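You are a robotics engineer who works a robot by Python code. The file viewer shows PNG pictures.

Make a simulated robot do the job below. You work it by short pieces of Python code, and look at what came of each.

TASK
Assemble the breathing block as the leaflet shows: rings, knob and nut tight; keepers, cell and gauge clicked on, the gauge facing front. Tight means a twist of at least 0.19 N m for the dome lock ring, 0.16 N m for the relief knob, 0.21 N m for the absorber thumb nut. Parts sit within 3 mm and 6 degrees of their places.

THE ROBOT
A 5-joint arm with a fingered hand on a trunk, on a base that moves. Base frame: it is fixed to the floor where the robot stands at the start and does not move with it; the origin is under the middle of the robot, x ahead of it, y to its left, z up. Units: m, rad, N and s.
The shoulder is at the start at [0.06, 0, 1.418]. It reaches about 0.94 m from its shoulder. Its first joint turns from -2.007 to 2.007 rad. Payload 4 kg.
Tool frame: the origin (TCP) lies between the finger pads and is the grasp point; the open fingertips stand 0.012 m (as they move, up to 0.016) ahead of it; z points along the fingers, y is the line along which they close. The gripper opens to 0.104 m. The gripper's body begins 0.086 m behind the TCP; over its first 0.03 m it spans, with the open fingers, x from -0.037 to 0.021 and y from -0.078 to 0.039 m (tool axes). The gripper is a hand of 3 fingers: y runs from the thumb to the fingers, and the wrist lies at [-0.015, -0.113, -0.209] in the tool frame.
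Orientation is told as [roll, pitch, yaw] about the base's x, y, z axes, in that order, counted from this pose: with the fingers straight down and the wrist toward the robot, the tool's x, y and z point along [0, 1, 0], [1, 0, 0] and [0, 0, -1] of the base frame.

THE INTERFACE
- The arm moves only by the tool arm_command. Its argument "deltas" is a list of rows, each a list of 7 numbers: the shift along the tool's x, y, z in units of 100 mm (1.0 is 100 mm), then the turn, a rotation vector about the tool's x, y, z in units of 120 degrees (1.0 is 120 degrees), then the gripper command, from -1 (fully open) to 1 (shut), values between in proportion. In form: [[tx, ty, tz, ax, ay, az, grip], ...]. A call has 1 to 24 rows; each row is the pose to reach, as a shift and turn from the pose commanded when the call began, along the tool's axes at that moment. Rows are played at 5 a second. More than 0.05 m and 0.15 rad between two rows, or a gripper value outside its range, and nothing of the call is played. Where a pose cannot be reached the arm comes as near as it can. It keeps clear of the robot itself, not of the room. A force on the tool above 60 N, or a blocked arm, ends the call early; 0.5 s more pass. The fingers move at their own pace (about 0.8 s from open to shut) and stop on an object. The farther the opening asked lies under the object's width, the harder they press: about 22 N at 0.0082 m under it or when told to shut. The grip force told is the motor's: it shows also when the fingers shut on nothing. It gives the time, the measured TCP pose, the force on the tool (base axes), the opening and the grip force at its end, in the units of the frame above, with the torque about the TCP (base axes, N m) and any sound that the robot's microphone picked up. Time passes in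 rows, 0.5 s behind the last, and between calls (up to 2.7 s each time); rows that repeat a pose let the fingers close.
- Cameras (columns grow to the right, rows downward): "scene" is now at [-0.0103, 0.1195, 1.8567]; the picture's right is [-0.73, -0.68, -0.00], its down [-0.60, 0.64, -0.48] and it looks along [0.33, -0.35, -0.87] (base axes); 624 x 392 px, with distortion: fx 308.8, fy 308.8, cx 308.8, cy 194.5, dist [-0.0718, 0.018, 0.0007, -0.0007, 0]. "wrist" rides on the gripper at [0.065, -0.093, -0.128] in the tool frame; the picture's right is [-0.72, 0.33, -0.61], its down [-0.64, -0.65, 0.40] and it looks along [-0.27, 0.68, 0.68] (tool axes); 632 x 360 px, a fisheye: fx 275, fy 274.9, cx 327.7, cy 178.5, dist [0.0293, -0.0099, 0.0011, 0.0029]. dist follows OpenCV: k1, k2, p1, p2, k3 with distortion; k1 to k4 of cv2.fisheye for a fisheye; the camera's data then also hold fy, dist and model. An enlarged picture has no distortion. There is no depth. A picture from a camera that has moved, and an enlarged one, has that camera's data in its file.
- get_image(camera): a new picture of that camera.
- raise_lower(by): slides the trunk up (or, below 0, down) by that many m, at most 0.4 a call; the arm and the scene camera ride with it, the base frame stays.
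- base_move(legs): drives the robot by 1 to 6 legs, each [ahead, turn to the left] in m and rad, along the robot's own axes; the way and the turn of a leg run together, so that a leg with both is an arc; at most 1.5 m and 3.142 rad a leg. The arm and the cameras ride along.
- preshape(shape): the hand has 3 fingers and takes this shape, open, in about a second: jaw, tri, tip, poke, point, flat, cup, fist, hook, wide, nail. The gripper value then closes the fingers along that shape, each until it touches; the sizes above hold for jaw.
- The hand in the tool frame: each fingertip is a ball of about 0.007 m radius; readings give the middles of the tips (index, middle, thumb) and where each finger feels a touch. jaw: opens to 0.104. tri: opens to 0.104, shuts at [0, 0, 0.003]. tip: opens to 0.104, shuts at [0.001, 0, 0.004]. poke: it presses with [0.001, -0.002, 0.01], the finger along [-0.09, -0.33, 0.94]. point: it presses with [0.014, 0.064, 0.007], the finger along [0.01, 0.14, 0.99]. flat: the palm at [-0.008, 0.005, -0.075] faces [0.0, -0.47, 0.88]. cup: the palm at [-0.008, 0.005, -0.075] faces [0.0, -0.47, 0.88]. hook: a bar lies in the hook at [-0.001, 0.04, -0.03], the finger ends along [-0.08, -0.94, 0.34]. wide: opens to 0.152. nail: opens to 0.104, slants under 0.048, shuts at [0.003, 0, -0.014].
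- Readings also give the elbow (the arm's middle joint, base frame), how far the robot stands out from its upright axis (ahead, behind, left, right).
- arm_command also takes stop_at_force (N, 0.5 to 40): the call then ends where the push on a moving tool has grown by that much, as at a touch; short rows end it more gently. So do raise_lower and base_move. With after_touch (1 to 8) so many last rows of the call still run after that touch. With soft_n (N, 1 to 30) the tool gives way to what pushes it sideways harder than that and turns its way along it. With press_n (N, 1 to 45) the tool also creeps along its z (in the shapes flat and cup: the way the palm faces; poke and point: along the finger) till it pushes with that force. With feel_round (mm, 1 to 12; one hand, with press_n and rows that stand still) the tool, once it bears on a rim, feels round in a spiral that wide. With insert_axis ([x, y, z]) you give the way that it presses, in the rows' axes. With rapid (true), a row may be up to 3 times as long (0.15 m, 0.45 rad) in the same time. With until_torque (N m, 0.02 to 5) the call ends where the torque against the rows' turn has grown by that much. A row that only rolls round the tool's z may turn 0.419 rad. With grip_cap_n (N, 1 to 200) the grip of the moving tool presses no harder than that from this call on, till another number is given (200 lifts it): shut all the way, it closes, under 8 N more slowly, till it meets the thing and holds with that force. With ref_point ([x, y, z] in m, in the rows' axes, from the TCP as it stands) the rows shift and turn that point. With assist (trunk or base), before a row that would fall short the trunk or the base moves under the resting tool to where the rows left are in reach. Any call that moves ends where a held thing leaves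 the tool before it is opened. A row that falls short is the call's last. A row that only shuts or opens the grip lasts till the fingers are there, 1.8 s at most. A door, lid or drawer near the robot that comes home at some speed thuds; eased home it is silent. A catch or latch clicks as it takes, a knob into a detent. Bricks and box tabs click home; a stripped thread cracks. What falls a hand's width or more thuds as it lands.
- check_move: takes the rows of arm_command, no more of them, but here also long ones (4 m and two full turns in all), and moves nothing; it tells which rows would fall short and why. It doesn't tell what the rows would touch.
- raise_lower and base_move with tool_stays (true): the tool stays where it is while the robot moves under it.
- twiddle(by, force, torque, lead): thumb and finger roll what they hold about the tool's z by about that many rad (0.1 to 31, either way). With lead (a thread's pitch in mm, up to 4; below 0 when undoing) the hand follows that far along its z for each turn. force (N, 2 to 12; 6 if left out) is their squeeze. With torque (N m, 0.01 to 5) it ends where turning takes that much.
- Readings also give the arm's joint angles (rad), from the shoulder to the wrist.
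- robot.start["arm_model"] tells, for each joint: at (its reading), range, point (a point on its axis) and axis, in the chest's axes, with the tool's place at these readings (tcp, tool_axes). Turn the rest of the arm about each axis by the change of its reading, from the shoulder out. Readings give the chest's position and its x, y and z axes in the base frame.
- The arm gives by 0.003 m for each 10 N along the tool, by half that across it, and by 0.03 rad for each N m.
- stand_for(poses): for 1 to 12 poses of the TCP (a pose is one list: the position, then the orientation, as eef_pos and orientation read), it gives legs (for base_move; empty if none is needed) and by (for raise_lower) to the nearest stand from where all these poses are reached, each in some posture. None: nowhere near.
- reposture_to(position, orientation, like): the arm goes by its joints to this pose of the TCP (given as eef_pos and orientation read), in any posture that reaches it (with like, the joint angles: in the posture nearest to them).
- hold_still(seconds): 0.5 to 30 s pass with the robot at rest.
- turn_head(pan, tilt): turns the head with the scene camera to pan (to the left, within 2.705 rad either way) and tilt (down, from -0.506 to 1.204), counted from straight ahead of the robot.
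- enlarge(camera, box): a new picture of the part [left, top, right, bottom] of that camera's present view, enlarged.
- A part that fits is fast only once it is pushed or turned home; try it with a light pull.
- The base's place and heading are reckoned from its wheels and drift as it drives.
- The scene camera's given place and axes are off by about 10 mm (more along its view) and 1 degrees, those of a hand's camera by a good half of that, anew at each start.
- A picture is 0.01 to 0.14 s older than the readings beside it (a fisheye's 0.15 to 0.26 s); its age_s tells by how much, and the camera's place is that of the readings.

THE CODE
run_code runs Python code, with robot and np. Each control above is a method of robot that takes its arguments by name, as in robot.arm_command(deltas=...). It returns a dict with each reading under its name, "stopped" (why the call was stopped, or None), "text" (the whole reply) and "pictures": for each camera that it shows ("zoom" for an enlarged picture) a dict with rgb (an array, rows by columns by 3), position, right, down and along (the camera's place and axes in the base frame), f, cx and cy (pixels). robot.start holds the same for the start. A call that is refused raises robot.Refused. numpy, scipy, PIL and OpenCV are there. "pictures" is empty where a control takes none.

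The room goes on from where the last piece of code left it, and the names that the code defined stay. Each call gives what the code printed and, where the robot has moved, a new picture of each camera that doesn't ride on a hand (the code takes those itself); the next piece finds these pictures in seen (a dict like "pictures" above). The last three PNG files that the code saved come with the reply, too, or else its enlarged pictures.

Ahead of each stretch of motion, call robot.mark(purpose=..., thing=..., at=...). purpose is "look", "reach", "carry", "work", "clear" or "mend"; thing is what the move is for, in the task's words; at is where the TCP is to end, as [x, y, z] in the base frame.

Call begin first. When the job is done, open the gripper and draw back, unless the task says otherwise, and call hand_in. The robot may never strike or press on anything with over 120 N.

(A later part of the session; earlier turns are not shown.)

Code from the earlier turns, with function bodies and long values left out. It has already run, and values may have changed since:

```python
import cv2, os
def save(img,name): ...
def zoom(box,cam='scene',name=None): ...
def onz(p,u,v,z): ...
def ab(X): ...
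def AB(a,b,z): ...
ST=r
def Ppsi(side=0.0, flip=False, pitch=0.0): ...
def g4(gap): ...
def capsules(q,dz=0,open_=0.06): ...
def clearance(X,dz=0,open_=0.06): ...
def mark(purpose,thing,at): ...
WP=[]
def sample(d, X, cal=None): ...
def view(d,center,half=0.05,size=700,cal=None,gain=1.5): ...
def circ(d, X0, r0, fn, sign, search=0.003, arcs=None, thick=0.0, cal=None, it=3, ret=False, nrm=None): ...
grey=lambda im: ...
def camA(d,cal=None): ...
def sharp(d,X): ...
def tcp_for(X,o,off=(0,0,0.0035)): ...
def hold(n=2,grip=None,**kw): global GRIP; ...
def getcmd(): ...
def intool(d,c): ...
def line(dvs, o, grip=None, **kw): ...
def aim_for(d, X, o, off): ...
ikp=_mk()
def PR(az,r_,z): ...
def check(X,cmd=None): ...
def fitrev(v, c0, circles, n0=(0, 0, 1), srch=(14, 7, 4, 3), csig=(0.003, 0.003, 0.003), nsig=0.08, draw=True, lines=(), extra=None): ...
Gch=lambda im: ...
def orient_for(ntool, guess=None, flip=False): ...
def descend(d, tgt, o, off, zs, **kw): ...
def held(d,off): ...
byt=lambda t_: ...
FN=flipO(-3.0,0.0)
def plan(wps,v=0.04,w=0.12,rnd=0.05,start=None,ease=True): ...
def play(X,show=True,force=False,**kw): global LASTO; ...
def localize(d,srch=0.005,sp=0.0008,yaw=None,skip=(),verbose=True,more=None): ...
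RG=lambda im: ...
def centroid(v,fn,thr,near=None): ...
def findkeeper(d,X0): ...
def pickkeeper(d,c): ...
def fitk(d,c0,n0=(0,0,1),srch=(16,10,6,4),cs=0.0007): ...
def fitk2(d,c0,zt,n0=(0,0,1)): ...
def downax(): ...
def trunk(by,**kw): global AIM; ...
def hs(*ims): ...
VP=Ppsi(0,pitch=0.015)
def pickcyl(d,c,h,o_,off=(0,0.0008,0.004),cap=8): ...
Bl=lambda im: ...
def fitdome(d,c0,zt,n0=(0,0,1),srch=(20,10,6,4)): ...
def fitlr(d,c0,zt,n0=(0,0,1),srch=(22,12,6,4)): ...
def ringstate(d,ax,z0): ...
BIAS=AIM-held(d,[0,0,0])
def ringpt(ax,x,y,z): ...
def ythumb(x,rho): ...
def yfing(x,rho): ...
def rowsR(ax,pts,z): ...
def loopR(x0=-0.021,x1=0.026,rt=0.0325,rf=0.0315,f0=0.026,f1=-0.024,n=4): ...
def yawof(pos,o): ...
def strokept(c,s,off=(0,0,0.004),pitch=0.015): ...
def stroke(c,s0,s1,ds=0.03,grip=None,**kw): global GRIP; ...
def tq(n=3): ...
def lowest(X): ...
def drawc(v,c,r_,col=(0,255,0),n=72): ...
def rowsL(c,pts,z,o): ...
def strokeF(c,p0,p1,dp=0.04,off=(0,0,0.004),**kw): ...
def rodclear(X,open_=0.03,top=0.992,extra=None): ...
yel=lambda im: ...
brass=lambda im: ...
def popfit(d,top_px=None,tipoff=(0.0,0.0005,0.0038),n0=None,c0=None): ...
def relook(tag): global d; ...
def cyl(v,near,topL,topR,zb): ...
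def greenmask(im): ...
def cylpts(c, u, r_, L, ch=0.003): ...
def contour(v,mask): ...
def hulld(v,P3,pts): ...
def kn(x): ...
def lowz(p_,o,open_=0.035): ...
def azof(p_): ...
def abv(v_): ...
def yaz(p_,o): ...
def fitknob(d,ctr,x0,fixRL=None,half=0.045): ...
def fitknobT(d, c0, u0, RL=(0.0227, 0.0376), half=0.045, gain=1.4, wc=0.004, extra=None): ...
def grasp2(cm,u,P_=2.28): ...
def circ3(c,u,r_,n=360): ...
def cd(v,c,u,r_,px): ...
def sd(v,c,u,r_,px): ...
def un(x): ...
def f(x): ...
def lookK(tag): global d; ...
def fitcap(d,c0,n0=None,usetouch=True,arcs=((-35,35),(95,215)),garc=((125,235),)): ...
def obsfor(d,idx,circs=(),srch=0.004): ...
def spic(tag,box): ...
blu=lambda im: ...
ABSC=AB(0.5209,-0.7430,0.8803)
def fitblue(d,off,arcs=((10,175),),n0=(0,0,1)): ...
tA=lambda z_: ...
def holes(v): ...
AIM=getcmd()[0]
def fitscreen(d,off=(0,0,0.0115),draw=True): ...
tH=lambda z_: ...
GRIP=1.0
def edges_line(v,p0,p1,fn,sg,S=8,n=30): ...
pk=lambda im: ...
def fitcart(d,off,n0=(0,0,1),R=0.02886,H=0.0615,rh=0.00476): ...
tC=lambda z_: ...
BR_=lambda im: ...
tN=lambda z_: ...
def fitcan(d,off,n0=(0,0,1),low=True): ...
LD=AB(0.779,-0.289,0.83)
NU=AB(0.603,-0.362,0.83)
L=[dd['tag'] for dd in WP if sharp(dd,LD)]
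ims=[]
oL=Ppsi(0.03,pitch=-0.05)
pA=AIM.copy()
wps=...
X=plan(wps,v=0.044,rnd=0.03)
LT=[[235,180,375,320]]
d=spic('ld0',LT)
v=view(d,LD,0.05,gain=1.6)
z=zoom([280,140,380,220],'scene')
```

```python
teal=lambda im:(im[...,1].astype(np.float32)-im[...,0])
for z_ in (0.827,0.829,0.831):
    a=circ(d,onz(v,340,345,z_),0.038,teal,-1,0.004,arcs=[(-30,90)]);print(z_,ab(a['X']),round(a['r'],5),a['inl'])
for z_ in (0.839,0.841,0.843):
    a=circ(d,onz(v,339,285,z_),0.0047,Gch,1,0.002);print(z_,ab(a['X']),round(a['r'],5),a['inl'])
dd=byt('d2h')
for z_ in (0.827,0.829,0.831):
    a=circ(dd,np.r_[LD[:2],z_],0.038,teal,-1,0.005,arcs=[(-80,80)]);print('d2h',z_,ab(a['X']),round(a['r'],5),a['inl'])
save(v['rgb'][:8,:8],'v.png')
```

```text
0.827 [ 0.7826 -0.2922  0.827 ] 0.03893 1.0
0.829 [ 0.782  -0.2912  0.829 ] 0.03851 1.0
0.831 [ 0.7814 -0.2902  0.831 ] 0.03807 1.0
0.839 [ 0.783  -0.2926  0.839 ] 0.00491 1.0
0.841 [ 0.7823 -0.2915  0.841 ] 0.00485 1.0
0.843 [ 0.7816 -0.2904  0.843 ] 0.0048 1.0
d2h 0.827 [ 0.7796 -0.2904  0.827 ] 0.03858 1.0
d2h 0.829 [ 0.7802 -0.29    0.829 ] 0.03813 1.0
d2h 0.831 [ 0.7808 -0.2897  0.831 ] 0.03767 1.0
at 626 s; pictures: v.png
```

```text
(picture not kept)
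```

```python
cL=AB(0.7817,-0.2907,0.837);offL=np.array([0.0,-0.0003,0.0036])
a0=aim_for(d,cL,oL,offL);a0[2]=0.8405
GRIP=g4(0.038)
r=play(np.array([np.r_[a0+[0,0,dz],oL,GRIP] for dz in (0.02,0.01,0.004,0.001,-0.001,-0.003)]),stop_at_force=2)
print(ST.get('touch'))
r=hold(1,grip=1.0,grip_cap_n=9);print(ST['fingertips'],ab(AIM))
mark('carry','teal lid',np.r_[ABSC[:2],0.98])
r=line([(0,0,0.005),(0,0,0.015),(0,0,0.03)],oL);print(ST['fingertips'])
LT=[[250,160,390,300],[235,200,375,340]]
d=spic('ld1',LT);print(ST['mean force'])
def fitlid(d,off,n0=(0,0,1),hole=True):
    Xc=held(d,off);v=view(d,Xc,0.05,gain=1.6)
    TP=[held(d,t) for t in (d['touch'] or []) if t is not None]
    ex=lambda c,n:[(np.linalg.norm(np.cross(p_-c,n))-0.013)/0.0005 for p_ in TP]
    cs=[(0.0383,0,[(45,88)],teal,-1),(0.0383,-0.004,[(105,215)],teal,-1)]+([(0.0048,0.0125,[(0,360)],Gch,1)] if hole else [])
    c,n,info=fitrev(v,Xc,cs,n0=n0,srch=(16,8,5,3),csig=(0.003,0.003,0.003),nsig=0.08,extra=ex)
    print('lid',ab(c),abv(n).round(3),info,intool(d,c));return c,n,v
c,n,v=fitlid(d,(0,0,0.0115));save(v['rgb'],'v.png')
```

```text
t 628.0 ab [ 0.7814 -0.2933  0.8443] o [0.028, 0.053, -0.553] F [-0.3, 0.2, 1.9] T [-0.01, -0.01, -0.02] gap 0.0364 gf 0.1 stop stopped in row 5: the force on the tool changed by as much as was asked; the commanded pose now lies on the row's line, as far along as the tool got {'touch': [None, [-0.0131, 0.0242, 0.0117], None], "joints allow a turn about the tool's z of": [0.0, 0.0], 'stopped in row 5': "the force on the tool changed by as much as was asked; the commanded pose now lies on the row's line, as far along as the tool got"}
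   meas-aim mm [-0.1  0.2  6.8]
[None, [-0.0131, 0.0242, 0.0117], None]
t 629.1 ab [ 0.7793 -0.2935  0.8438] o [0.028, 0.053, -0.553] F [0.5, -0.4, 0.0] T [0.03, -0.02, 0.0] gap 0.02 gf 4.9 stop None {'mean force': [0.04, 0.17, 0.61], 'touch': [[0.008, 0.0112, 0.0055], [-0.0056, 0.0095, 0.0052], [0.0009, -0.0158, 0.0025]], "joints allow a turn about the tool's z of": [0.0, 0.0]}
[[0.0086, 0.0176, 0.0037], [-0.0088, 0.0135, 0.0043], [-0.0004, -0.0222, 0.0032]] [ 0.7814 -0.2938  0.8443]
t 630.2 ab [ 0.7812 -0.2949  0.876 ] o [0.026, 0.053, -0.556] F [-1.0, 0.1, -1.0] T [0.01, -0.03, 0.04] gap 0.019 gf 6.3 stop None {'touch': [[0.0082, 0.0117, 0.005], [-0.0046, 0.0105, 0.0035], [0.0014, -0.0145, 0.0034]], "joints allow a turn about the tool's z of": [0.0, 0.0]}
   meas-aim mm [-0.2 -1.2  1.7]
[[0.0092, 0.0169, 0.0048], [-0.0096, 0.0153, 0.004], [0.0002, -0.0197, 0.0028]]
[0.16, 0.4, -0.45]
lid [ 0.7809 -0.2928  0.8596] [0.037 0.028 0.999] {'inl': 0.97, 'sd': array([0.04, 0.06, 0.11]), 'nsd': array([0.002, 0.004])} [ 0.0009 -0.0001  0.015 ]
at 631 s; pictures: scene, v.png
```

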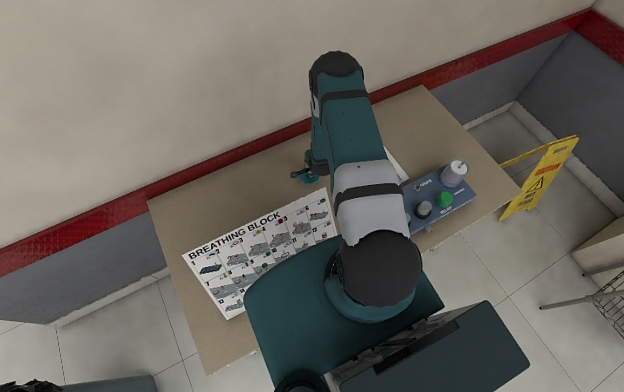

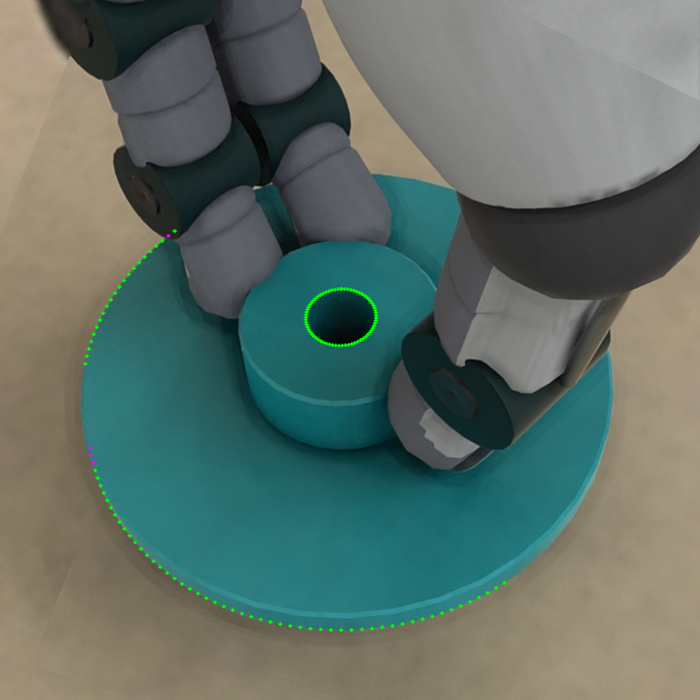

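```python
oL2=Ppsi(0.0,pitch=-0.022);print(clearance([np.r_[AIM[:2],z_,oL2,0] for z_ in (0.838,0.85,0.87)],open_=0.03))
mark('mend','teal lid',np.r_[AIM[:2],0.841])
r=line([(0,0,-0.015),(0,0,-0.026),(0,0,-0.030)],oL,show=False)
hold(1,grip=g4(0.036),grip_cap_n=200)
r=line([(0,0,-0.001)],oL2,show=False)
r=hold(4,press_n=5);AIM=getcmd()[0];print(ST['fingertips'])
r=hold(4,grip=1.0,grip_cap_n=9,press_n=4);AIM=getcmd()[0];print(ST['fingertips'],ab(AIM));LASTO=oL2
mark('carry','teal lid',np.r_[ABSC[:2],0.98])
r=line([(0,0,0.005),(0,0,0.015),(0,0,0.03)],oL2);print(ST['fingertips'])
d=spic('ld2',LT);print(ST['mean force'],ST['gripper_force'])
c,n,v=fitlid(d,(0,0,0.0125));save(v['rgb'],'v.png')
```

```text
{'upper': 0.247, 'fore': 0.011, 'hand': 0.02, 'cam': 0.072, 'fing': 0.222, 'thumb': 0.175}
t 633.1 ab [ 0.7805 -0.2946  0.8449] o [0.028, 0.051, -0.554] F [0.5, -0.3, -0.4] T [-0.02, -0.01, -0.01] gap 0.0359 gf 0.1 stop None {'mean force': [0.15, -0.02, 0.16], "joints allow a turn about the tool's z of": [0.0, 0.0]}
t 635.0 ab [ 0.7822 -0.2939  0.8428] o [0.001, 0.013, -0.509] F [1.1, 1.1, 5.7] T [-0.02, -0.12, -0.01] gap 0.0346 gf 0.1 stop None {'mean force': [0.12, 0.34, 4.35], 'touch': [[0.0108, 0.026, 0.0115], [-0.0132, 0.0232, 0.0118], None], "joints allow a turn about the tool's z of": [0.0, 0.0]}
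[[0.008, 0.0244, 0.0042], [-0.0088, 0.0245, 0.0039], [-0.0003, -0.0266, 0.0031]]
t 636.5 ab [ 0.7819 -0.2937  0.843 ] o [0.003, 0.02, -0.512] F [-0.3, 0.2, 2.6] T [-0.03, -0.08, 0.01] gap 0.0164 gf 7.5 stop None {'mean force': [0.53, -0.35, 4.57], 'touch': [[0.0069, 0.0116, 0.008], [-0.004, 0.008, 0.0041], [0.0007, -0.0164, 0.0032]], "joints allow a turn about the tool's z of": [0.0, 0.0]}
[[0.009, 0.0132, 0.0041], [-0.0072, 0.0109, 0.0038], [-0.0012, -0.0236, 0.0036]] [ 0.7816 -0.2942  0.8426]
t 637.5 ab [ 0.7803 -0.2944  0.8716] o [0.001, 0.02, -0.509] F [0.1, -0.1, 0.0] T [-0.01, 0.02, -0.05] gap 0.0158 gf 6.5 stop None {'touch': [[0.0083, 0.0101, 0.0044], [-0.0047, 0.0078, 0.0045], [0.0003, -0.0155, 0.003]], "joints allow a turn about the tool's z of": [0.0, 0.0]}
   meas-aim mm [-1.4 -0.2 -1. ]
[[0.0089, 0.0138, 0.0053], [-0.0089, 0.0106, 0.0038], [-0.0008, -0.0219, 0.003]]
[-0.22, 0.08, -0.44] 6.8
lid [ 0.7774 -0.2913  0.8594] [0.016 0.014 1.   ] {'inl': 0.46, 'sd': array([0.1 , 0.12, 0.3 ]), 'nsd': array([0.005, 0.005])} [ 0.0016 -0.0016  0.0118]
at 638 s; pictures: scene, v.png
```

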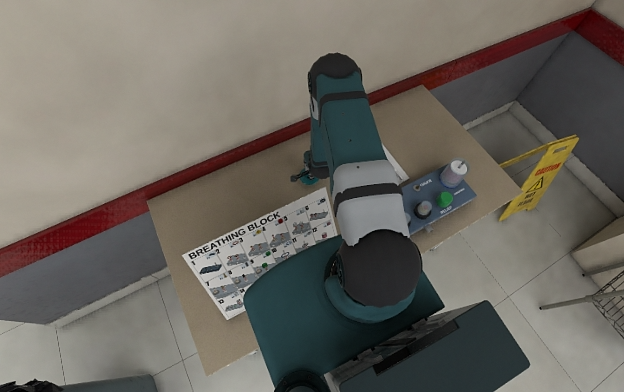

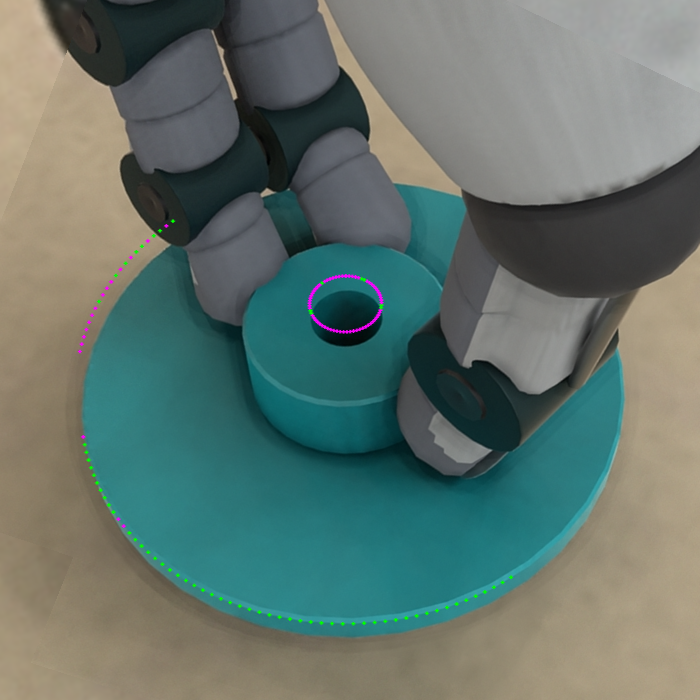

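```python
c,n,v=fitlid(d,(0.0005,-0.003,0.0125))
c,n,v=fitlid(d,intool(d,c),n)
print([round(float((held(d,t)-c)@n),4) for t in d['touch']],[round(float((held(d,t)-c)@n),4) for t in d['tips']])
d1_=byt('ld1');c1,n1,_=fitlid(d1_,(0.0009,0,0.015));print([round(float((held(d1_,t)-c1)@n1),4) for t in d1_['touch']],[round(float((held(d1_,t)-c1)@n1),4) for t in d1_['tips']])
save(v['rgb'],'v.png')
```

```text
lid [ 0.7765 -0.2908  0.8573] [0.045 0.026 0.999] {'inl': 0.97, 'sd': array([0.04, 0.06, 0.11]), 'nsd': array([0.002, 0.004])} [ 0.0017 -0.0026  0.0139]
lid [ 0.7765 -0.2908  0.8573] [0.045 0.025 0.999] {'inl': 0.97, 'sd': array([0.04, 0.06, 0.1 ]), 'nsd': array([0.002, 0.004])} [ 0.0017 -0.0026  0.0139]
[0.0099, 0.01, 0.0106] [0.0091, 0.0098, 0.0106]
lid [ 0.7809 -0.2928  0.8596] [0.037 0.027 0.999] {'inl': 0.97, 'sd': array([0.04, 0.06, 0.11]), 'nsd': array([0.002, 0.004])} [ 0.0009 -0.0001  0.015 ]
[0.0099, 0.0103, 0.0125] [0.0102, 0.0098, 0.0126]
at 638 s; pictures: v.png
```

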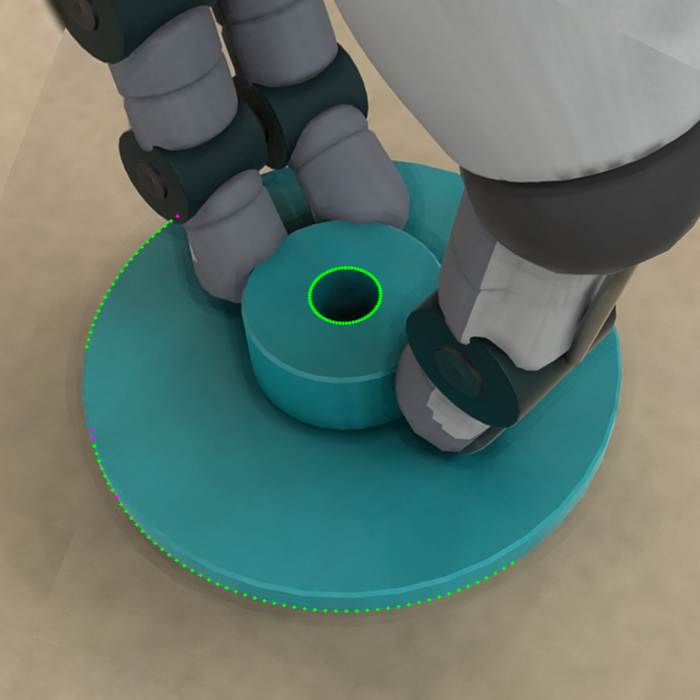

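```python
d0=byt('ld0');zp=0.8315
a=circ(d0,np.r_[cL[:2],zp],0.038,teal,-1,0.003,arcs=[(-30,88)]);print(ab(a['X']),a['r'],a['inl']);cp=a['X'];RL=a['r']
for h in (0.003,0.004,0.005):
    b=circ(d0,np.r_[cp[:2],zp-h],RL,teal,-1,0.002,arcs=[(100,235)]);print('rim',h,ab(b['X']-cp)*1000,b['r'],b['inl'])
for h in (0.011,0.012,0.013):
    b=circ(d0,np.r_[cp[:2],zp+h],0.0048,Gch,1,0.002);print('hole',h,ab(b['X']-cp)*1000,b['r'],b['inl'])
save(v['rgb'][:8,:8],'v.png')
```

```text
[ 0.7812 -0.29    0.8315] 0.03793905791532478 1.0
rim 0.003 [-0.3763  0.7436 -3.    ] 0.03765535681250255 0.8444444444444444
rim 0.004 [-0.0661  0.2303 -4.    ] 0.03788052736890225 0.8444444444444444
rim 0.005 [ 0.2446 -0.2519 -5.    ] 0.03807640505570288 0.8444444444444444
hole 0.011 [ 0.55  -0.755 11.   ] 0.004810766821432195 1.0
hole 0.012 [ 0.2006 -0.2076 12.    ] 0.004780713877018673 1.0
hole 0.013 [-0.1395  0.3368 13.    ] 0.004752525035996872 1.0
at 638 s; pictures: v.png
```

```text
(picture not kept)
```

```python
def fitlid(d,off,n0=(0,0,1),hole=True):
    Xc=held(d,off);v=view(d,Xc,0.05,gain=1.6)
    TP=[held(d,t) for t in (d['touch'] or []) if t is not None]
    ex=lambda c,n:[(np.linalg.norm(np.cross(p_-c,n))-0.013)/0.0005 for p_ in TP]
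    cs=[(0.03794,0,[(45,88)],teal,-1),(0.03794,-0.0043,[(105,235)],teal,-1)]+([(0.00477,0.0124,[(0,360)],Gch,1)] if hole else [])
    c,n,info=fitrev(v,Xc,cs,n0=n0,srch=(16,8,5,3),csig=(0.003,0.003,0.003),nsig=0.08,extra=ex)
    print('lid',ab(c),abv(n).round(3),info,intool(d,c),[round(float((p_-c)@n),4) for p_ in TP]);return c,n,v
c,n,v=fitlid(d,intool(d,c),n)
offLt=intool(d,c);offLb=intool(d,c-n*0.007);oL3=orient_for(d['R'].T@n,guess=VP);print(oL3)
tL=lambda z_:tcp_for(np.r_[ABSC[:2],z_],oL3,offLb)+BIAS*0.3
wps=[(AIM+[0.0,0,0.06],oL2,GRIP),(PR(-32,0.53,1.0),oL3,GRIP),(PR(-55,0.59,1.03),oL3,GRIP),(tL(1.018),oL3,GRIP),(tL(1.007),oL3,GRIP)]
X=plan(wps,v=0.035,rnd=0.04);print(len(X),clearance(X,open_=0.03),check(X))
r=play(X)
LT2=LT+[[100,180,240,320],[100,60,240,200]]
d=spic('ld3',LT2);save(d['raw']['rgb'],'w.png');x=localize(d,skip=('in','out','ah0','ah1','ah2','ah3','ah4'))
c,n,v=fitlid(d,offLt);print(ab(c-n*0.007-np.r_[ABSC[:2],0.996])*1000);save(v['rgb'],'v.png')
```

```text
lid [ 0.7762 -0.2902  0.8582] [0.043 0.02  0.999] {'inl': 0.97, 'sd': array([0.04, 0.05, 0.1 ]), 'nsd': array([0.002, 0.004])} [ 0.0022 -0.0031  0.013 ] [0.009, 0.0092, 0.0097]
(np.float64(2.484406925963997), np.float64(0.05692148810713446))
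19 {'upper': 0.294, 'fore': 0.017, 'hand': 0.022, 'cam': 0.056, 'fing': 0.197, 'thumb': 0.146} every row is in reach
t 642.4 ab [ 0.5194 -0.7478  1.026 ] o [0.034, -0.008, -1.491] F [-0.4, -0.1, -0.1] T [-0.02, 0.01, 0.03] gap 0.0173 gf 6.6 stop None {'touch': [[0.0087, 0.0099, 0.004], [-0.005, 0.0073, 0.0027], [0.0004, -0.017, 0.0024]], "joints allow a turn about the tool's z of": [0.0, 0.0]}
   meas-aim mm [ 0.3 -0.7 -1. ]
pnp ld3 n 11 rot [0.4 0.6 0.2] shift ab [-1.64 -0.27 -0.32] res med/max 0.07 0.45
  used [4, 5, 6, 7, 8, 12, 13, 14, 15, 17, 18]
lid [ 0.5191 -0.7439  1.0124] [-0.019 -0.002  1.   ] {'inl': 1.0, 'sd': array([0.03, 0.06, 0.09]), 'nsd': array([0.003, 0.002])} [ 0.0027 -0.0035  0.0126] [0.0087, 0.0096, 0.0098]
[-1.6575 -0.8382  9.3646]
at 643 s; pictures: scene, w.png, v.png
```

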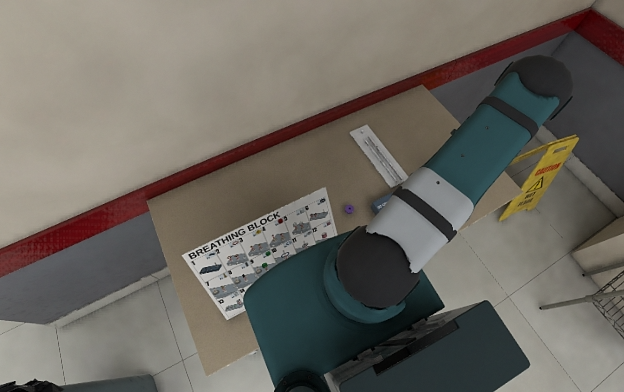

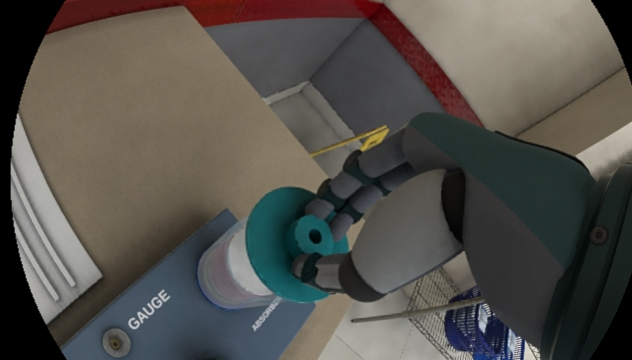

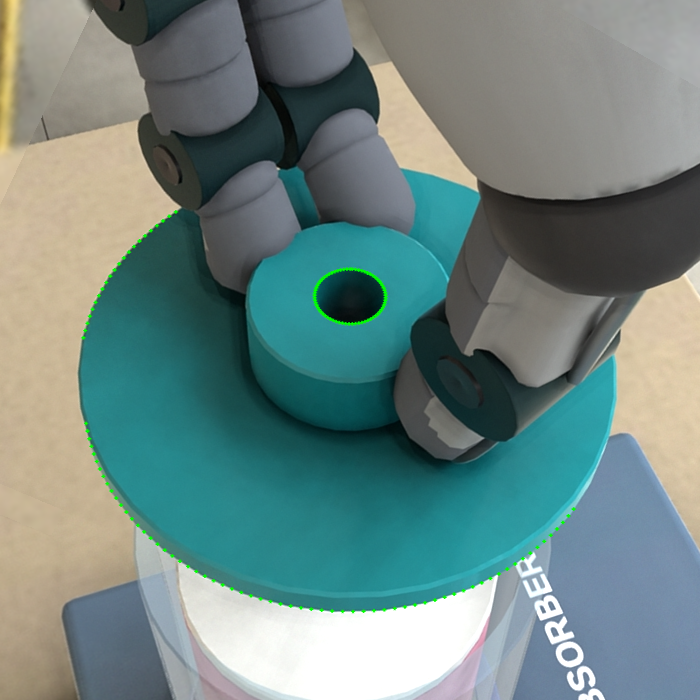

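```python
offLt=intool(d,c);offLb=intool(d,c-n*0.007);oL3=orient_for(d['R'].T@n,guess=VP)
r=descend(d,ABSC,oL3,offLb,[1.003,1.0,0.997,0.993,0.986,0.978,0.971,0.967,0.964,0.961,0.9585],stop_at_force=3.5)
d=spic('ld4',LT2);x=localize(d,skip=('in','out','ah0','ah1','ah2','ah3','ah4'))
c,n,v=fitlid(d,offLt,hole=c[2]-(ST['eef_pos'][2]-1.026)>1.3);print(ab(c-ABSC)*1000,ST['mean force']);save(v['rgb'],'v.png')
```

```text
t 645.1 ab [ 0.5207 -0.7465  1.0018] o [0.017, -0.011, -1.467] F [-1.0, -2.2, -0.5] T [-0.01, 0.03, 0.01] gap 0.0168 gf 9.4 stop stopped in row 7: the force on the tool changed by as much as was asked; the commanded pose now lies on the row's line, as far along as the tool got {'touch': [[0.0072, 0.0105, 0.0036], [-0.0047, 0.0062, 0.0037], [0.0011, -0.0162, 0.0027]], "joints allow a turn about the tool's z of": [0.0, 0.0], 'stopped in row 7': "the force on the tool changed by as much as was asked; the commanded pose now lies on the row's line, as far along as the tool got"}
   meas-aim mm [-0.6 -0.2 21.7]
pnp ld4 n 11 rot [ 0.  -0.2 -1. ] shift ab [-2.24  0.3   0.12] res med/max 0.11 0.47
  used [4, 5, 6, 7, 8, 12, 13, 14, 15, 17, 18]
lid [ 0.5211 -0.7427  0.9878] [0.021 0.006 1.   ] {'inl': 0.98, 'sd': array([0.06, 0.18, 0.41]), 'nsd': array([0.007, 0.004])} [ 0.0022 -0.0027  0.0126] [0.0089, 0.0086, 0.0094]
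[  0.2111   0.3391 107.5158] [-1.08, -2.03, -1.04]
at 646 s; pictures: scene, v.png
```

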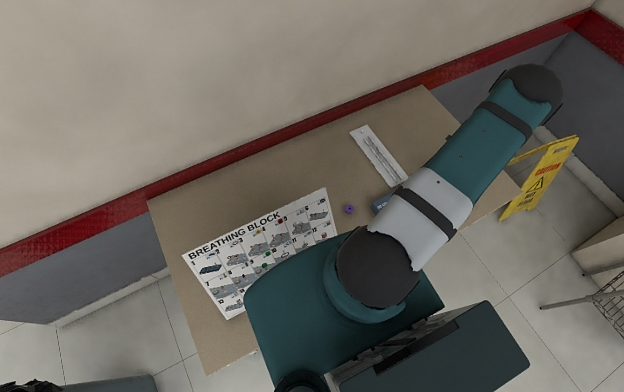

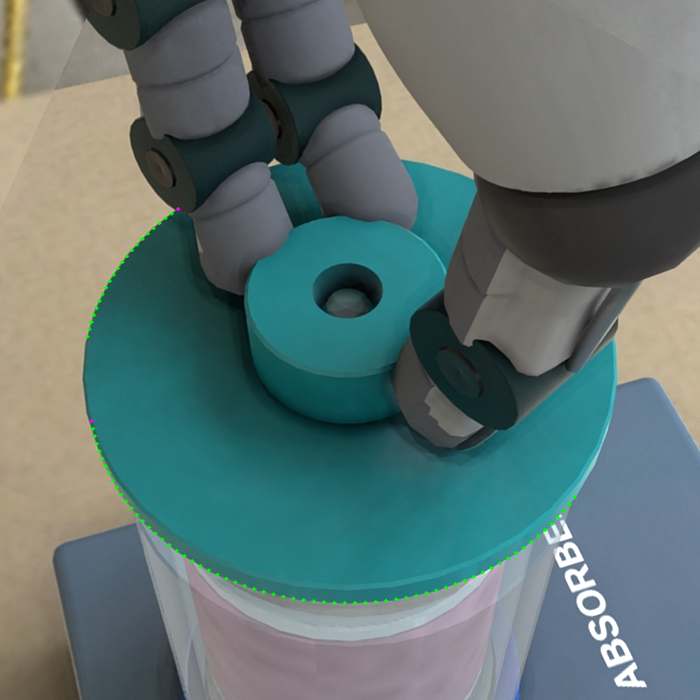

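```python
e=np.array([-0.0005,-0.001,0])
r=line([e+[0,0,-z_] for z_ in (0.002,0.008,0.013,0.016,0.0185,0.021,0.023)],oL3,stop_at_force=4.5)
d=spic('ld5',LT2);x=localize(d,skip=('in','out','ah0','ah1','ah2','ah3','ah4'))
c,n,v=fitlid(d,offLt,hole=False);print(ab(c-ABSC)*1000,ST['mean force']);save(v['rgb'],'v.png')
```

```text
t 647.6 ab [ 0.521  -0.7472  0.9824] o [0.017, -0.009, -1.467] F [0.0, 0.4, 0.4] T [-0.02, 0.0, 0.01] gap 0.0181 gf 7.3 stop stopped in row 7: the force on the tool changed by as much as was asked; the commanded pose now lies on the row's line, as far along as the tool got {'touch': [[0.0081, 0.0098, 0.0042], [-0.0055, 0.007, 0.0029], [0.0025, -0.0173, 0.0029]], "joints allow a turn about the tool's z of": [0.0, 0.0], 'stopped in row 7': "the force on the tool changed by as much as was asked; the commanded pose now lies on the row's line, as far along as the tool got"}
   meas-aim mm [0.1 0.1 4.2]
pnp ld5 n 11 rot [ 0.3 -0.1 -1.2] shift ab [-2.08  1.58 -1.19] res med/max 0.08 0.45
  used [4, 5, 6, 7, 8, 12, 13, 14, 15, 17, 18]
lid [ 0.5215 -0.7431  0.9691] [-0.001 -0.002  1.   ] {'inl': 0.99, 'sd': array([0.05, 0.17, 0.39]), 'nsd': array([0.007, 0.004])} [ 0.0028 -0.0033  0.0126] [0.0095, 0.0095, 0.0088]
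[ 0.5582 -0.0692 88.7803] [-0.09, -0.39, 0.17]
at 648 s; pictures: scene, v.png
```

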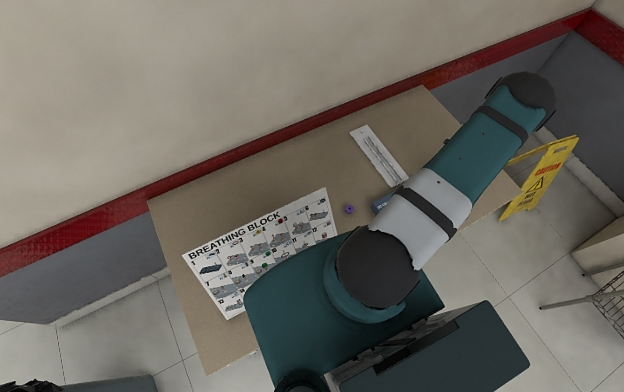

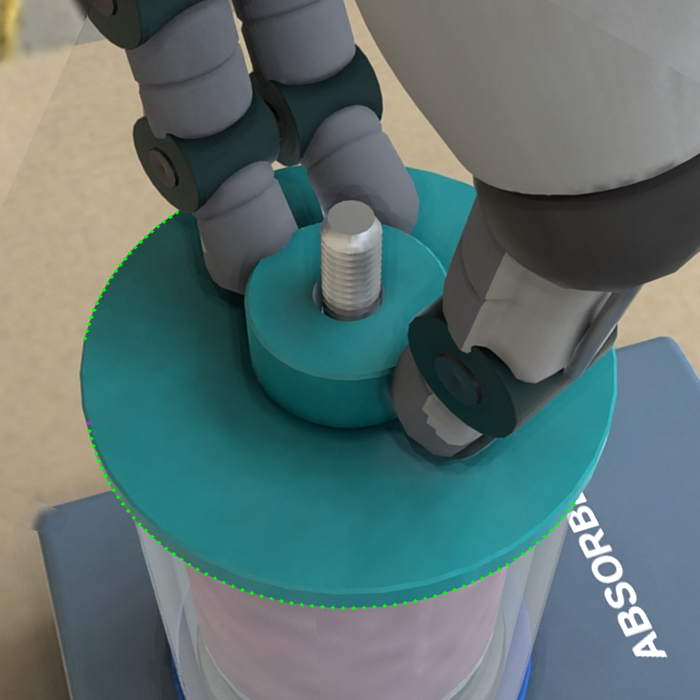

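```python
for db in (0,-0.02,-0.04):
    for z_ in (0.834,0.85,0.87,0.90,0.95):
        p_=AB(0.603,-0.362+db,z_);cl=clearance([np.r_[p_,VP,0]],open_=0.03);q=ikp(p_,*VP)[0];print(db,z_,cl['cam'],cl['hand'],cl['fore'],ab(capsules(q)['cam'][0]).round(3),ab(capsules(q)['cam'][1]).round(3))
z=zoom([290,165,390,235],'scene');save(z['rgb'],'v.png')
```

```text
0 0.834 -0.013 0.032 0.037 [ 0.57  -0.252  0.961] [ 0.54  -0.26   0.992]
0 0.85 -0.015 0.035 0.043 [ 0.57  -0.252  0.977] [ 0.54  -0.26   1.008]
0 0.87 -0.017 0.039 0.051 [ 0.57  -0.252  0.997] [ 0.54  -0.26   1.028]
0 0.9 -0.017 0.044 0.064 [ 0.57  -0.252  1.027] [ 0.54  -0.26   1.058]
0 0.95 0.003 0.054 0.085 [ 0.57  -0.252  1.077] [ 0.54  -0.26   1.108]
-0.02 0.834 0.005 0.046 0.046 [ 0.574 -0.271  0.961] [ 0.545 -0.278  0.992]
-0.02 0.85 0.003 0.049 0.051 [ 0.574 -0.271  0.977] [ 0.545 -0.278  1.008]
-0.02 0.87 0.002 0.054 0.059 [ 0.574 -0.271  0.997] [ 0.545 -0.278  1.028]
-0.02 0.9 -0.0 0.06 0.07 [ 0.574 -0.271  1.027] [ 0.545 -0.278  1.058]
-0.02 0.95 0.01 0.07 0.091 [ 0.574 -0.271  1.077] [ 0.545 -0.278  1.108]
-0.04 0.834 0.023 0.06 0.057 [ 0.579 -0.29   0.961] [ 0.549 -0.296  0.992]
-0.04 0.85 0.022 0.064 0.062 [ 0.579 -0.29   0.977] [ 0.549 -0.296  1.008]
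-0.04 0.87 0.021 0.068 0.068 [ 0.579 -0.29   0.997] [ 0.549 -0.296  1.028]
-0.04 0.9 0.019 0.075 0.079 [ 0.579 -0.29   1.027] [ 0.549 -0.296  1.058]
-0.04 0.95 0.024 0.086 0.098 [ 0.579 -0.29   1.077] [ 0.549 -0.296  1.108]
at 648 s; pictures: v.png
```

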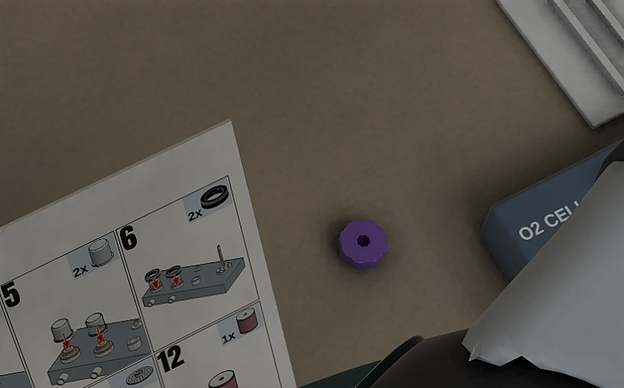

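```python
pA=AIM.copy();mark('clear','teal lid',np.r_[pA[:2],1.02])
hold(1,grip=g4(0.042),grip_cap_n=200)
wps=[(np.r_[pA[:2],1.03],VP,GRIP),(PR(-58,0.52,1.03),(2.9,-1.0),GRIP),(PR(-48,0.43,1.0),(3.55,-2.4),GRIP),(np.r_[NU[:2],0.93],FN,g4(0.046)),(np.r_[NU[:2],0.868],FN,g4(0.046))]
X=plan(wps,v=0.044,w=0.135,rnd=0.03);print(len(X),clearance(X,open_=0.04),rodclear(X[3:],0.03,top=1.0),check(X));print(lowest(X))
r=play(X[:2],show=False);mark('reach','absorber thumb nut',np.r_[NU[:2],0.8345]);r=play(X[2:])
UT=[[250,195,360,305]]
d=spic('nu0',UT);save(d['raw']['rgb'],'w.png')
v=view(d,NU,0.028,gain=1.8);save(v['rgb'],'v.png');print(ab(d['p']-AIM)*1000)
```

```text
t 649.3 ab [ 0.521  -0.7474  0.9822] o [0.017, -0.009, -1.467] F [-0.3, 0.5, -0.8] T [0.03, 0.01, 0.01] gap 0.0449 gf 0.1 stop None {'mean force': [0.02, -0.22, 0.36], "joints allow a turn about the tool's z of": [0.0, 0.0]}
32 {'upper': 0.26, 'fore': 0.124, 'hand': 0.084, 'cam': 0.193, 'fing': 0.088, 'thumb': 0.145} {'upper': 0.507, 'fore': 0.222, 'hand': 0.085, 'cam': 0.192, 'fing': 0.025, 'thumb': 0.056} every row is in reach
[0.986 1.007 1.007 1.005 1.003 1.001 0.999 0.997 0.995 0.993 0.99  0.987 0.984 0.981 0.978 0.975 0.973 0.971 0.97  0.969 0.968 0.967 0.966 0.964 0.96  0.952
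 0.943 0.933 0.924 0.908 0.867 0.848]
t 657.0 ab [ 0.6035 -0.3619  0.8658] o [0.088, -0.002, 2.27] F [-0.1, -0.3, 0.7] T [-0.02, 0.0, 0.03] gap 0.0458 gf 0.1 stop None {"joints allow a turn about the tool's z of": [0.0, 0.0]}
   meas-aim mm [ 0.5  0.1 -2.2]
[-0.3546  1.4387 -0.3213]
at 658 s; pictures: scene, w.png, v.png
```

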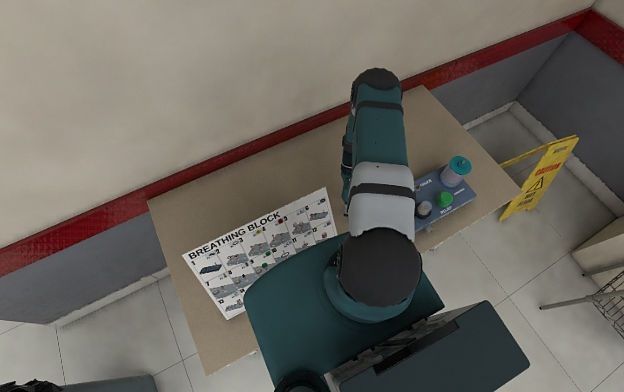

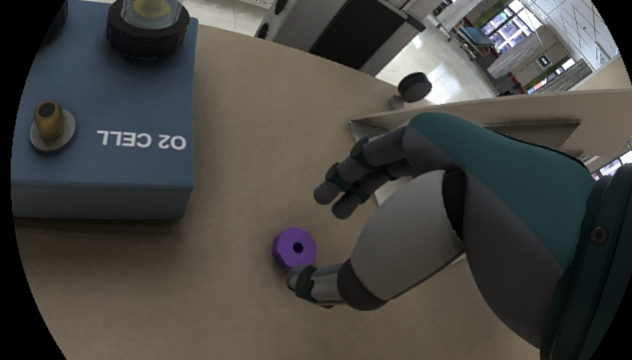

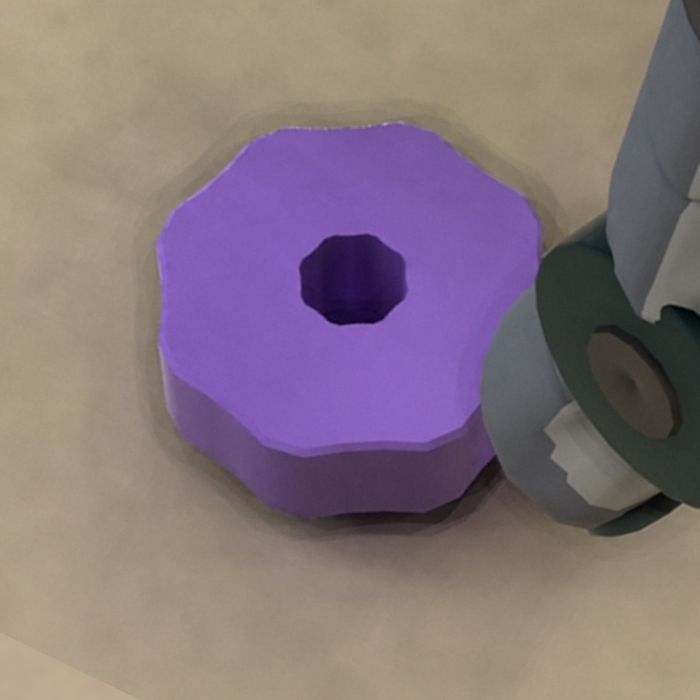

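```python
A_=np.zeros((3,3));b_=np.zeros(3)
c0=onz(v,354,279,0.836)
for tg in ('blk1','k1done','d2h','nu0'):
    dd=byt(tg);o=circ(dd,c0,0.0041,grey,1,0.003);oc=camA(dd)[0];u=(o['X']-oc)/np.linalg.norm(o['X']-oc);print(tg,ab(o['X']),round(o['r'],5),o['inl'])
    M=np.eye(3)-np.outer(u,u);A_+=M;b_+=M@oc
Xn=np.linalg.solve(A_,b_);print(ab(Xn))
cNu=circ(d,np.r_[c0[:2],Xn[2]],0.0041,grey,1,0.003)['X'];print(ab(cNu))
save(v['rgb'][:8,:8],'v.png')
```

```text
blk1 [ 0.603  -0.3626  0.836 ] 0.00422 1.0
k1done [ 0.603  -0.3626  0.836 ] 0.00419 1.0
d2h [ 0.6028 -0.3588  0.836 ] 0.00418 1.0
nu0 [ 0.6023 -0.3592  0.836 ] 0.00426 1.0
[ 0.6028 -0.3608  0.8359]
[ 0.6023 -0.3592  0.8359]
at 658 s; pictures: v.png
```

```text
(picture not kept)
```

```python
GRIP=g4(0.042)
r=pickcyl(d,cNu,0.0103,FN,off=(0,-0.0003,0.0037),cap=7)
mark('carry','absorber thumb nut',np.r_[ABSC[:2],1.0])
r=line([(0,0,0.005),(0,0,0.015),(0,0,0.03)],FN);print(ST['fingertips'])
UT=[[265,175,375,285]]
d=spic('nu1',UT);print(ST['mean force'],ST['gripper_force'])
v=view(d,held(d,(0,0,0.002)),0.026,gain=1.8);save(v['rgb'],'v.png')
```

```text
t 660.3 ab [ 0.6027 -0.3601  0.8338] o [0.09, 0.0, 2.271] F [0.6, 0.1, 0.2] T [-0.04, 0.01, 0.0] gap 0.0273 gf 6.6 stop None {'mean force': [0.28, 0.15, -0.06], 'touch': [[0.0082, 0.0152, 0.0034], [-0.0071, 0.0126, 0.0046], [0.0029, -0.016, 0.0031]], "joints allow a turn about the tool's z of": [0.0, 0.0]}
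[[0.0098, 0.0199, 0.0036], [-0.0096, 0.0178, 0.0043], [0.002, -0.0212, 0.0029]]
t 661.3 ab [ 0.6027 -0.3607  0.865 ] o [0.088, 0.002, 2.271] F [-0.1, 0.1, 0.0] T [0.0, 0.02, 0.0] gap 0.0264 gf 6.5 stop None {'touch': [[0.0073, 0.0139, 0.0039], [-0.0065, 0.0132, 0.0043], [0.0005, -0.0158, 0.0029]], "joints allow a turn about the tool's z of": [0.0, 0.0]}
   meas-aim mm [ 0.1 -0.5  1. ]
[[0.0098, 0.0199, 0.0036], [-0.0096, 0.0178, 0.0043], [-0.0004, -0.0207, 0.0027]]
[0.35, -0.1, -0.41] 7.0
at 662 s; pictures: scene, v.png
```

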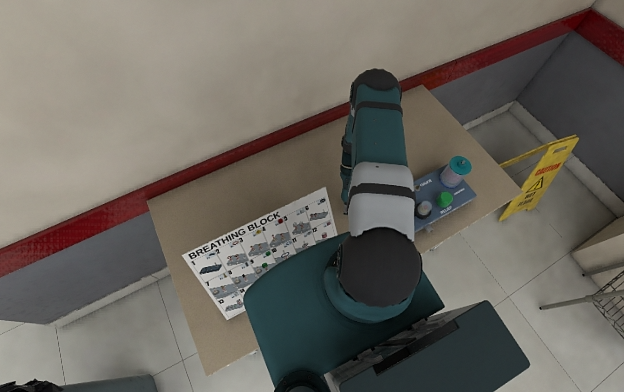

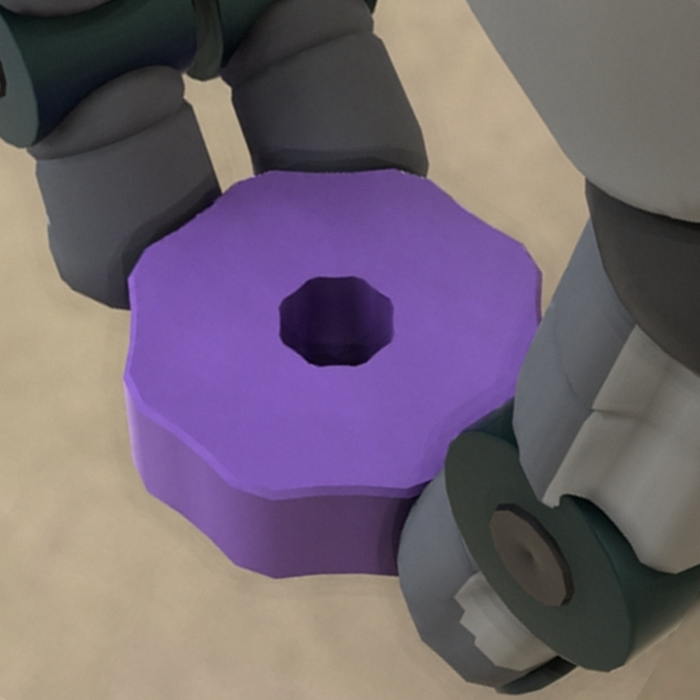

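```python
nT=d['R'].T@np.array([0,0,1.])
def nutc(d,nT,zoff):
    # centre of the nut's top: the hole's ray cut with the top plane (tool frame)
    P0=held(d,(0,0,zoff));n=held(d,nT)-held(d,(0,0,0));o=circ(d,P0,0.0041,grey,1,0.004);oc=camA(d)[0];u=o['X']-oc;X_=oc+u*((P0-oc)@n)/(u@n)
    return X_,o['r']*np.linalg.norm(X_-oc)/np.linalg.norm(u),o['inl']
for zo in (-0.001,-0.002,-0.003):
    X_,r_,il=nutc(d,nT,zo);print(zo,intool(d,X_),round(r_,5),il,[round(float(np.linalg.norm(np.cross(held(d,t)-X_,[0,0,1]))),4) for t in d['touch']])
X_,r_,il=nutc(d,nT,-0.002);offUt=intool(d,X_);offUb=offUt-nT*0.016
oU3=orient_for(nT,guess=VP);print(oU3,offUb)
tU=lambda z_:tcp_for(np.r_[ABSC[:2],z_],oU3,offUb)+[-0.0,0,0]
wps=[(AIM+[0,0,0.08],FN,GRIP),(PR(-46,0.42,1.0),(3.55,-2.4),GRIP),(PR(-56,0.51,1.04),(2.9,-1.0),GRIP),(tU(1.022),oU3,GRIP),(tU(1.004),oU3,GRIP)]
X=plan(wps,v=0.04,w=0.125,rnd=0.03);print(len(X),clearance(X,open_=0.03),check(X))
dpick=d
r=play(X)
UT2=UT+[[200,200,340,340],[100,180,240,320],[100,60,240,200]]
d=spic('nu2',UT2);save(d['raw']['rgb'],'w.png');x=localize(d,skip=('in','out','ah0','ah1','ah2','ah3','ah4'))
X_,r_,il=nutc(d,nT,-0.002);print(intool(d,X_),offUt,r_,il,ab(held(d,intool(d,X_)-nT*0.016)-np.r_[ABSC[:2],0.996])*1000)
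save(hs(dpick['z'][0]['rgb'],d['z'][0]['rgb']),'v.png')
```

```text
-0.001 [ 0.0009  0.0008 -0.0009] 0.00426 1.0 [0.0152, 0.0149, 0.0165]
-0.002 [ 0.0014  0.0002 -0.0019] 0.00423 1.0 [0.0156, 0.0157, 0.0158]
-0.003 [ 0.0019 -0.0005 -0.0028] 0.00419 1.0 [0.0161, 0.0165, 0.0151]
(np.float64(2.493713511646383), np.float64(0.1463527410546084)) [-0.      0.0002  0.0141]
35 {'upper': 0.276, 'fore': 0.128, 'hand': 0.078, 'cam': 0.189, 'fing': 0.083, 'thumb': 0.138} every row is in reach
t 669.8 ab [ 0.52   -0.7443  1.0174] o [0.087, 0.001, -1.567] F [0.3, 0.5, 0.2] T [-0.03, -0.04, 0.02] gap 0.026 gf 7.3 stop None {'touch': [[0.0081, 0.0142, 0.0042], [-0.007, 0.0125, 0.0044], [0.0022, -0.0157, 0.0026]], "joints allow a turn about the tool's z of": [0.0, 0.0]}
   meas-aim mm [ 0.3 -1.2 -0.6]
pnp nu2 n 11 rot [-0.2 -1.2 -0.6] shift ab [-0.45  0.43  0.51] res med/max 0.06 0.42
  used [4, 5, 6, 7, 8, 12, 13, 14, 15, 17, 18]
[ 0.0018 -0.0003 -0.0018] [ 0.0014  0.0002 -0.0019] 0.004254651918530307 1.0 [-1.052   0.139   8.1697]
Traceback (most recent call last):
  File "code267", line 19, in <module>
    save(hs(dpick['z'][0]['rgb'],d['z'][0]['rgb']),'v.png')
    ~~~~^^^^^^^^^^^^^^^^^^^^^^^^^^^^^^^^^^^^^^^^^^^^^^^^^^^
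  File "code2", line 5, in save
    Image.fromarray(img).save(name)
    ~~~~~~~~~~~~~~~^^^^^
TypeError: Cannot handle this data type: (1, 1, 3), <f4
at 670 s; pictures: scene, w.png
```

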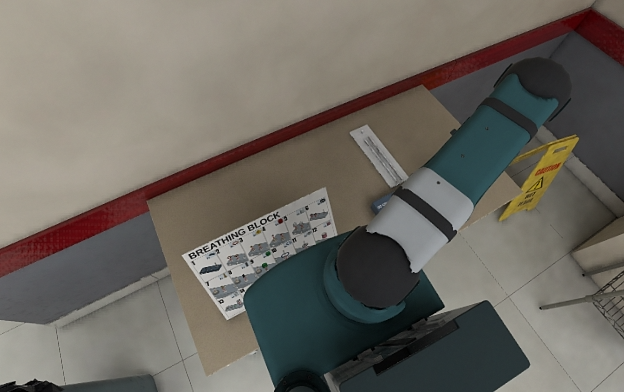

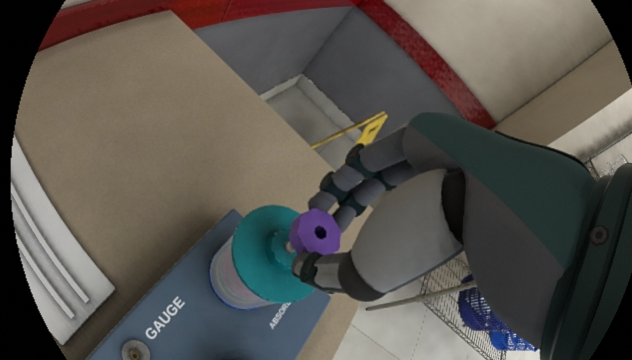

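```python
u8=lambda a:np.clip(a*1.5,0,255).astype(np.uint8)
Xn=held(d,(0.0018,-0.0003,-0.0018))
# outline of the top face, unprojected on the assumed plane: round if the lean is right
pur=lambda im:(im[...,2]-im[...,1])
def outline(dd,Xc,n):
    e1=np.cross(n,[1.,0,0]);e1/=np.linalg.norm(e1);e2=np.cross(n,e1);g=np.arange(-0.02,0.02,0.00006)
    return np.clip(sample(dd,Xc+g[None,:,None]*e1+g[:,None,None]*e2)*1.6,0,255).astype(np.uint8)
ims=[]
for dd,Xc,n_ in ((byt('nu0'),cNu,np.array([0,0,1.])),(d,Xn,np.array([0,0,1.]))):
    im=outline(dd,Xc,n_);cv2.circle(im,(333,333),int(0.0162/0.00006),(255,255,0),1);cv2.circle(im,(333,333),int(0.0042/0.00006),(255,255,0),1);ims.append(im)
v=view(d,Xn-[0,0,0.012],0.03,size=667,gain=1.6);drawc(v,np.r_[ABSC[:2],0.996],0.003,(255,0,0),16);drawc(v,np.r_[ABSC[:2],0.9815],0.0137,(255,0,0))
save(hs(*ims,v['rgb']),'v.png')
```

```text
at 670 s; pictures: none, as the robot has not moved
```

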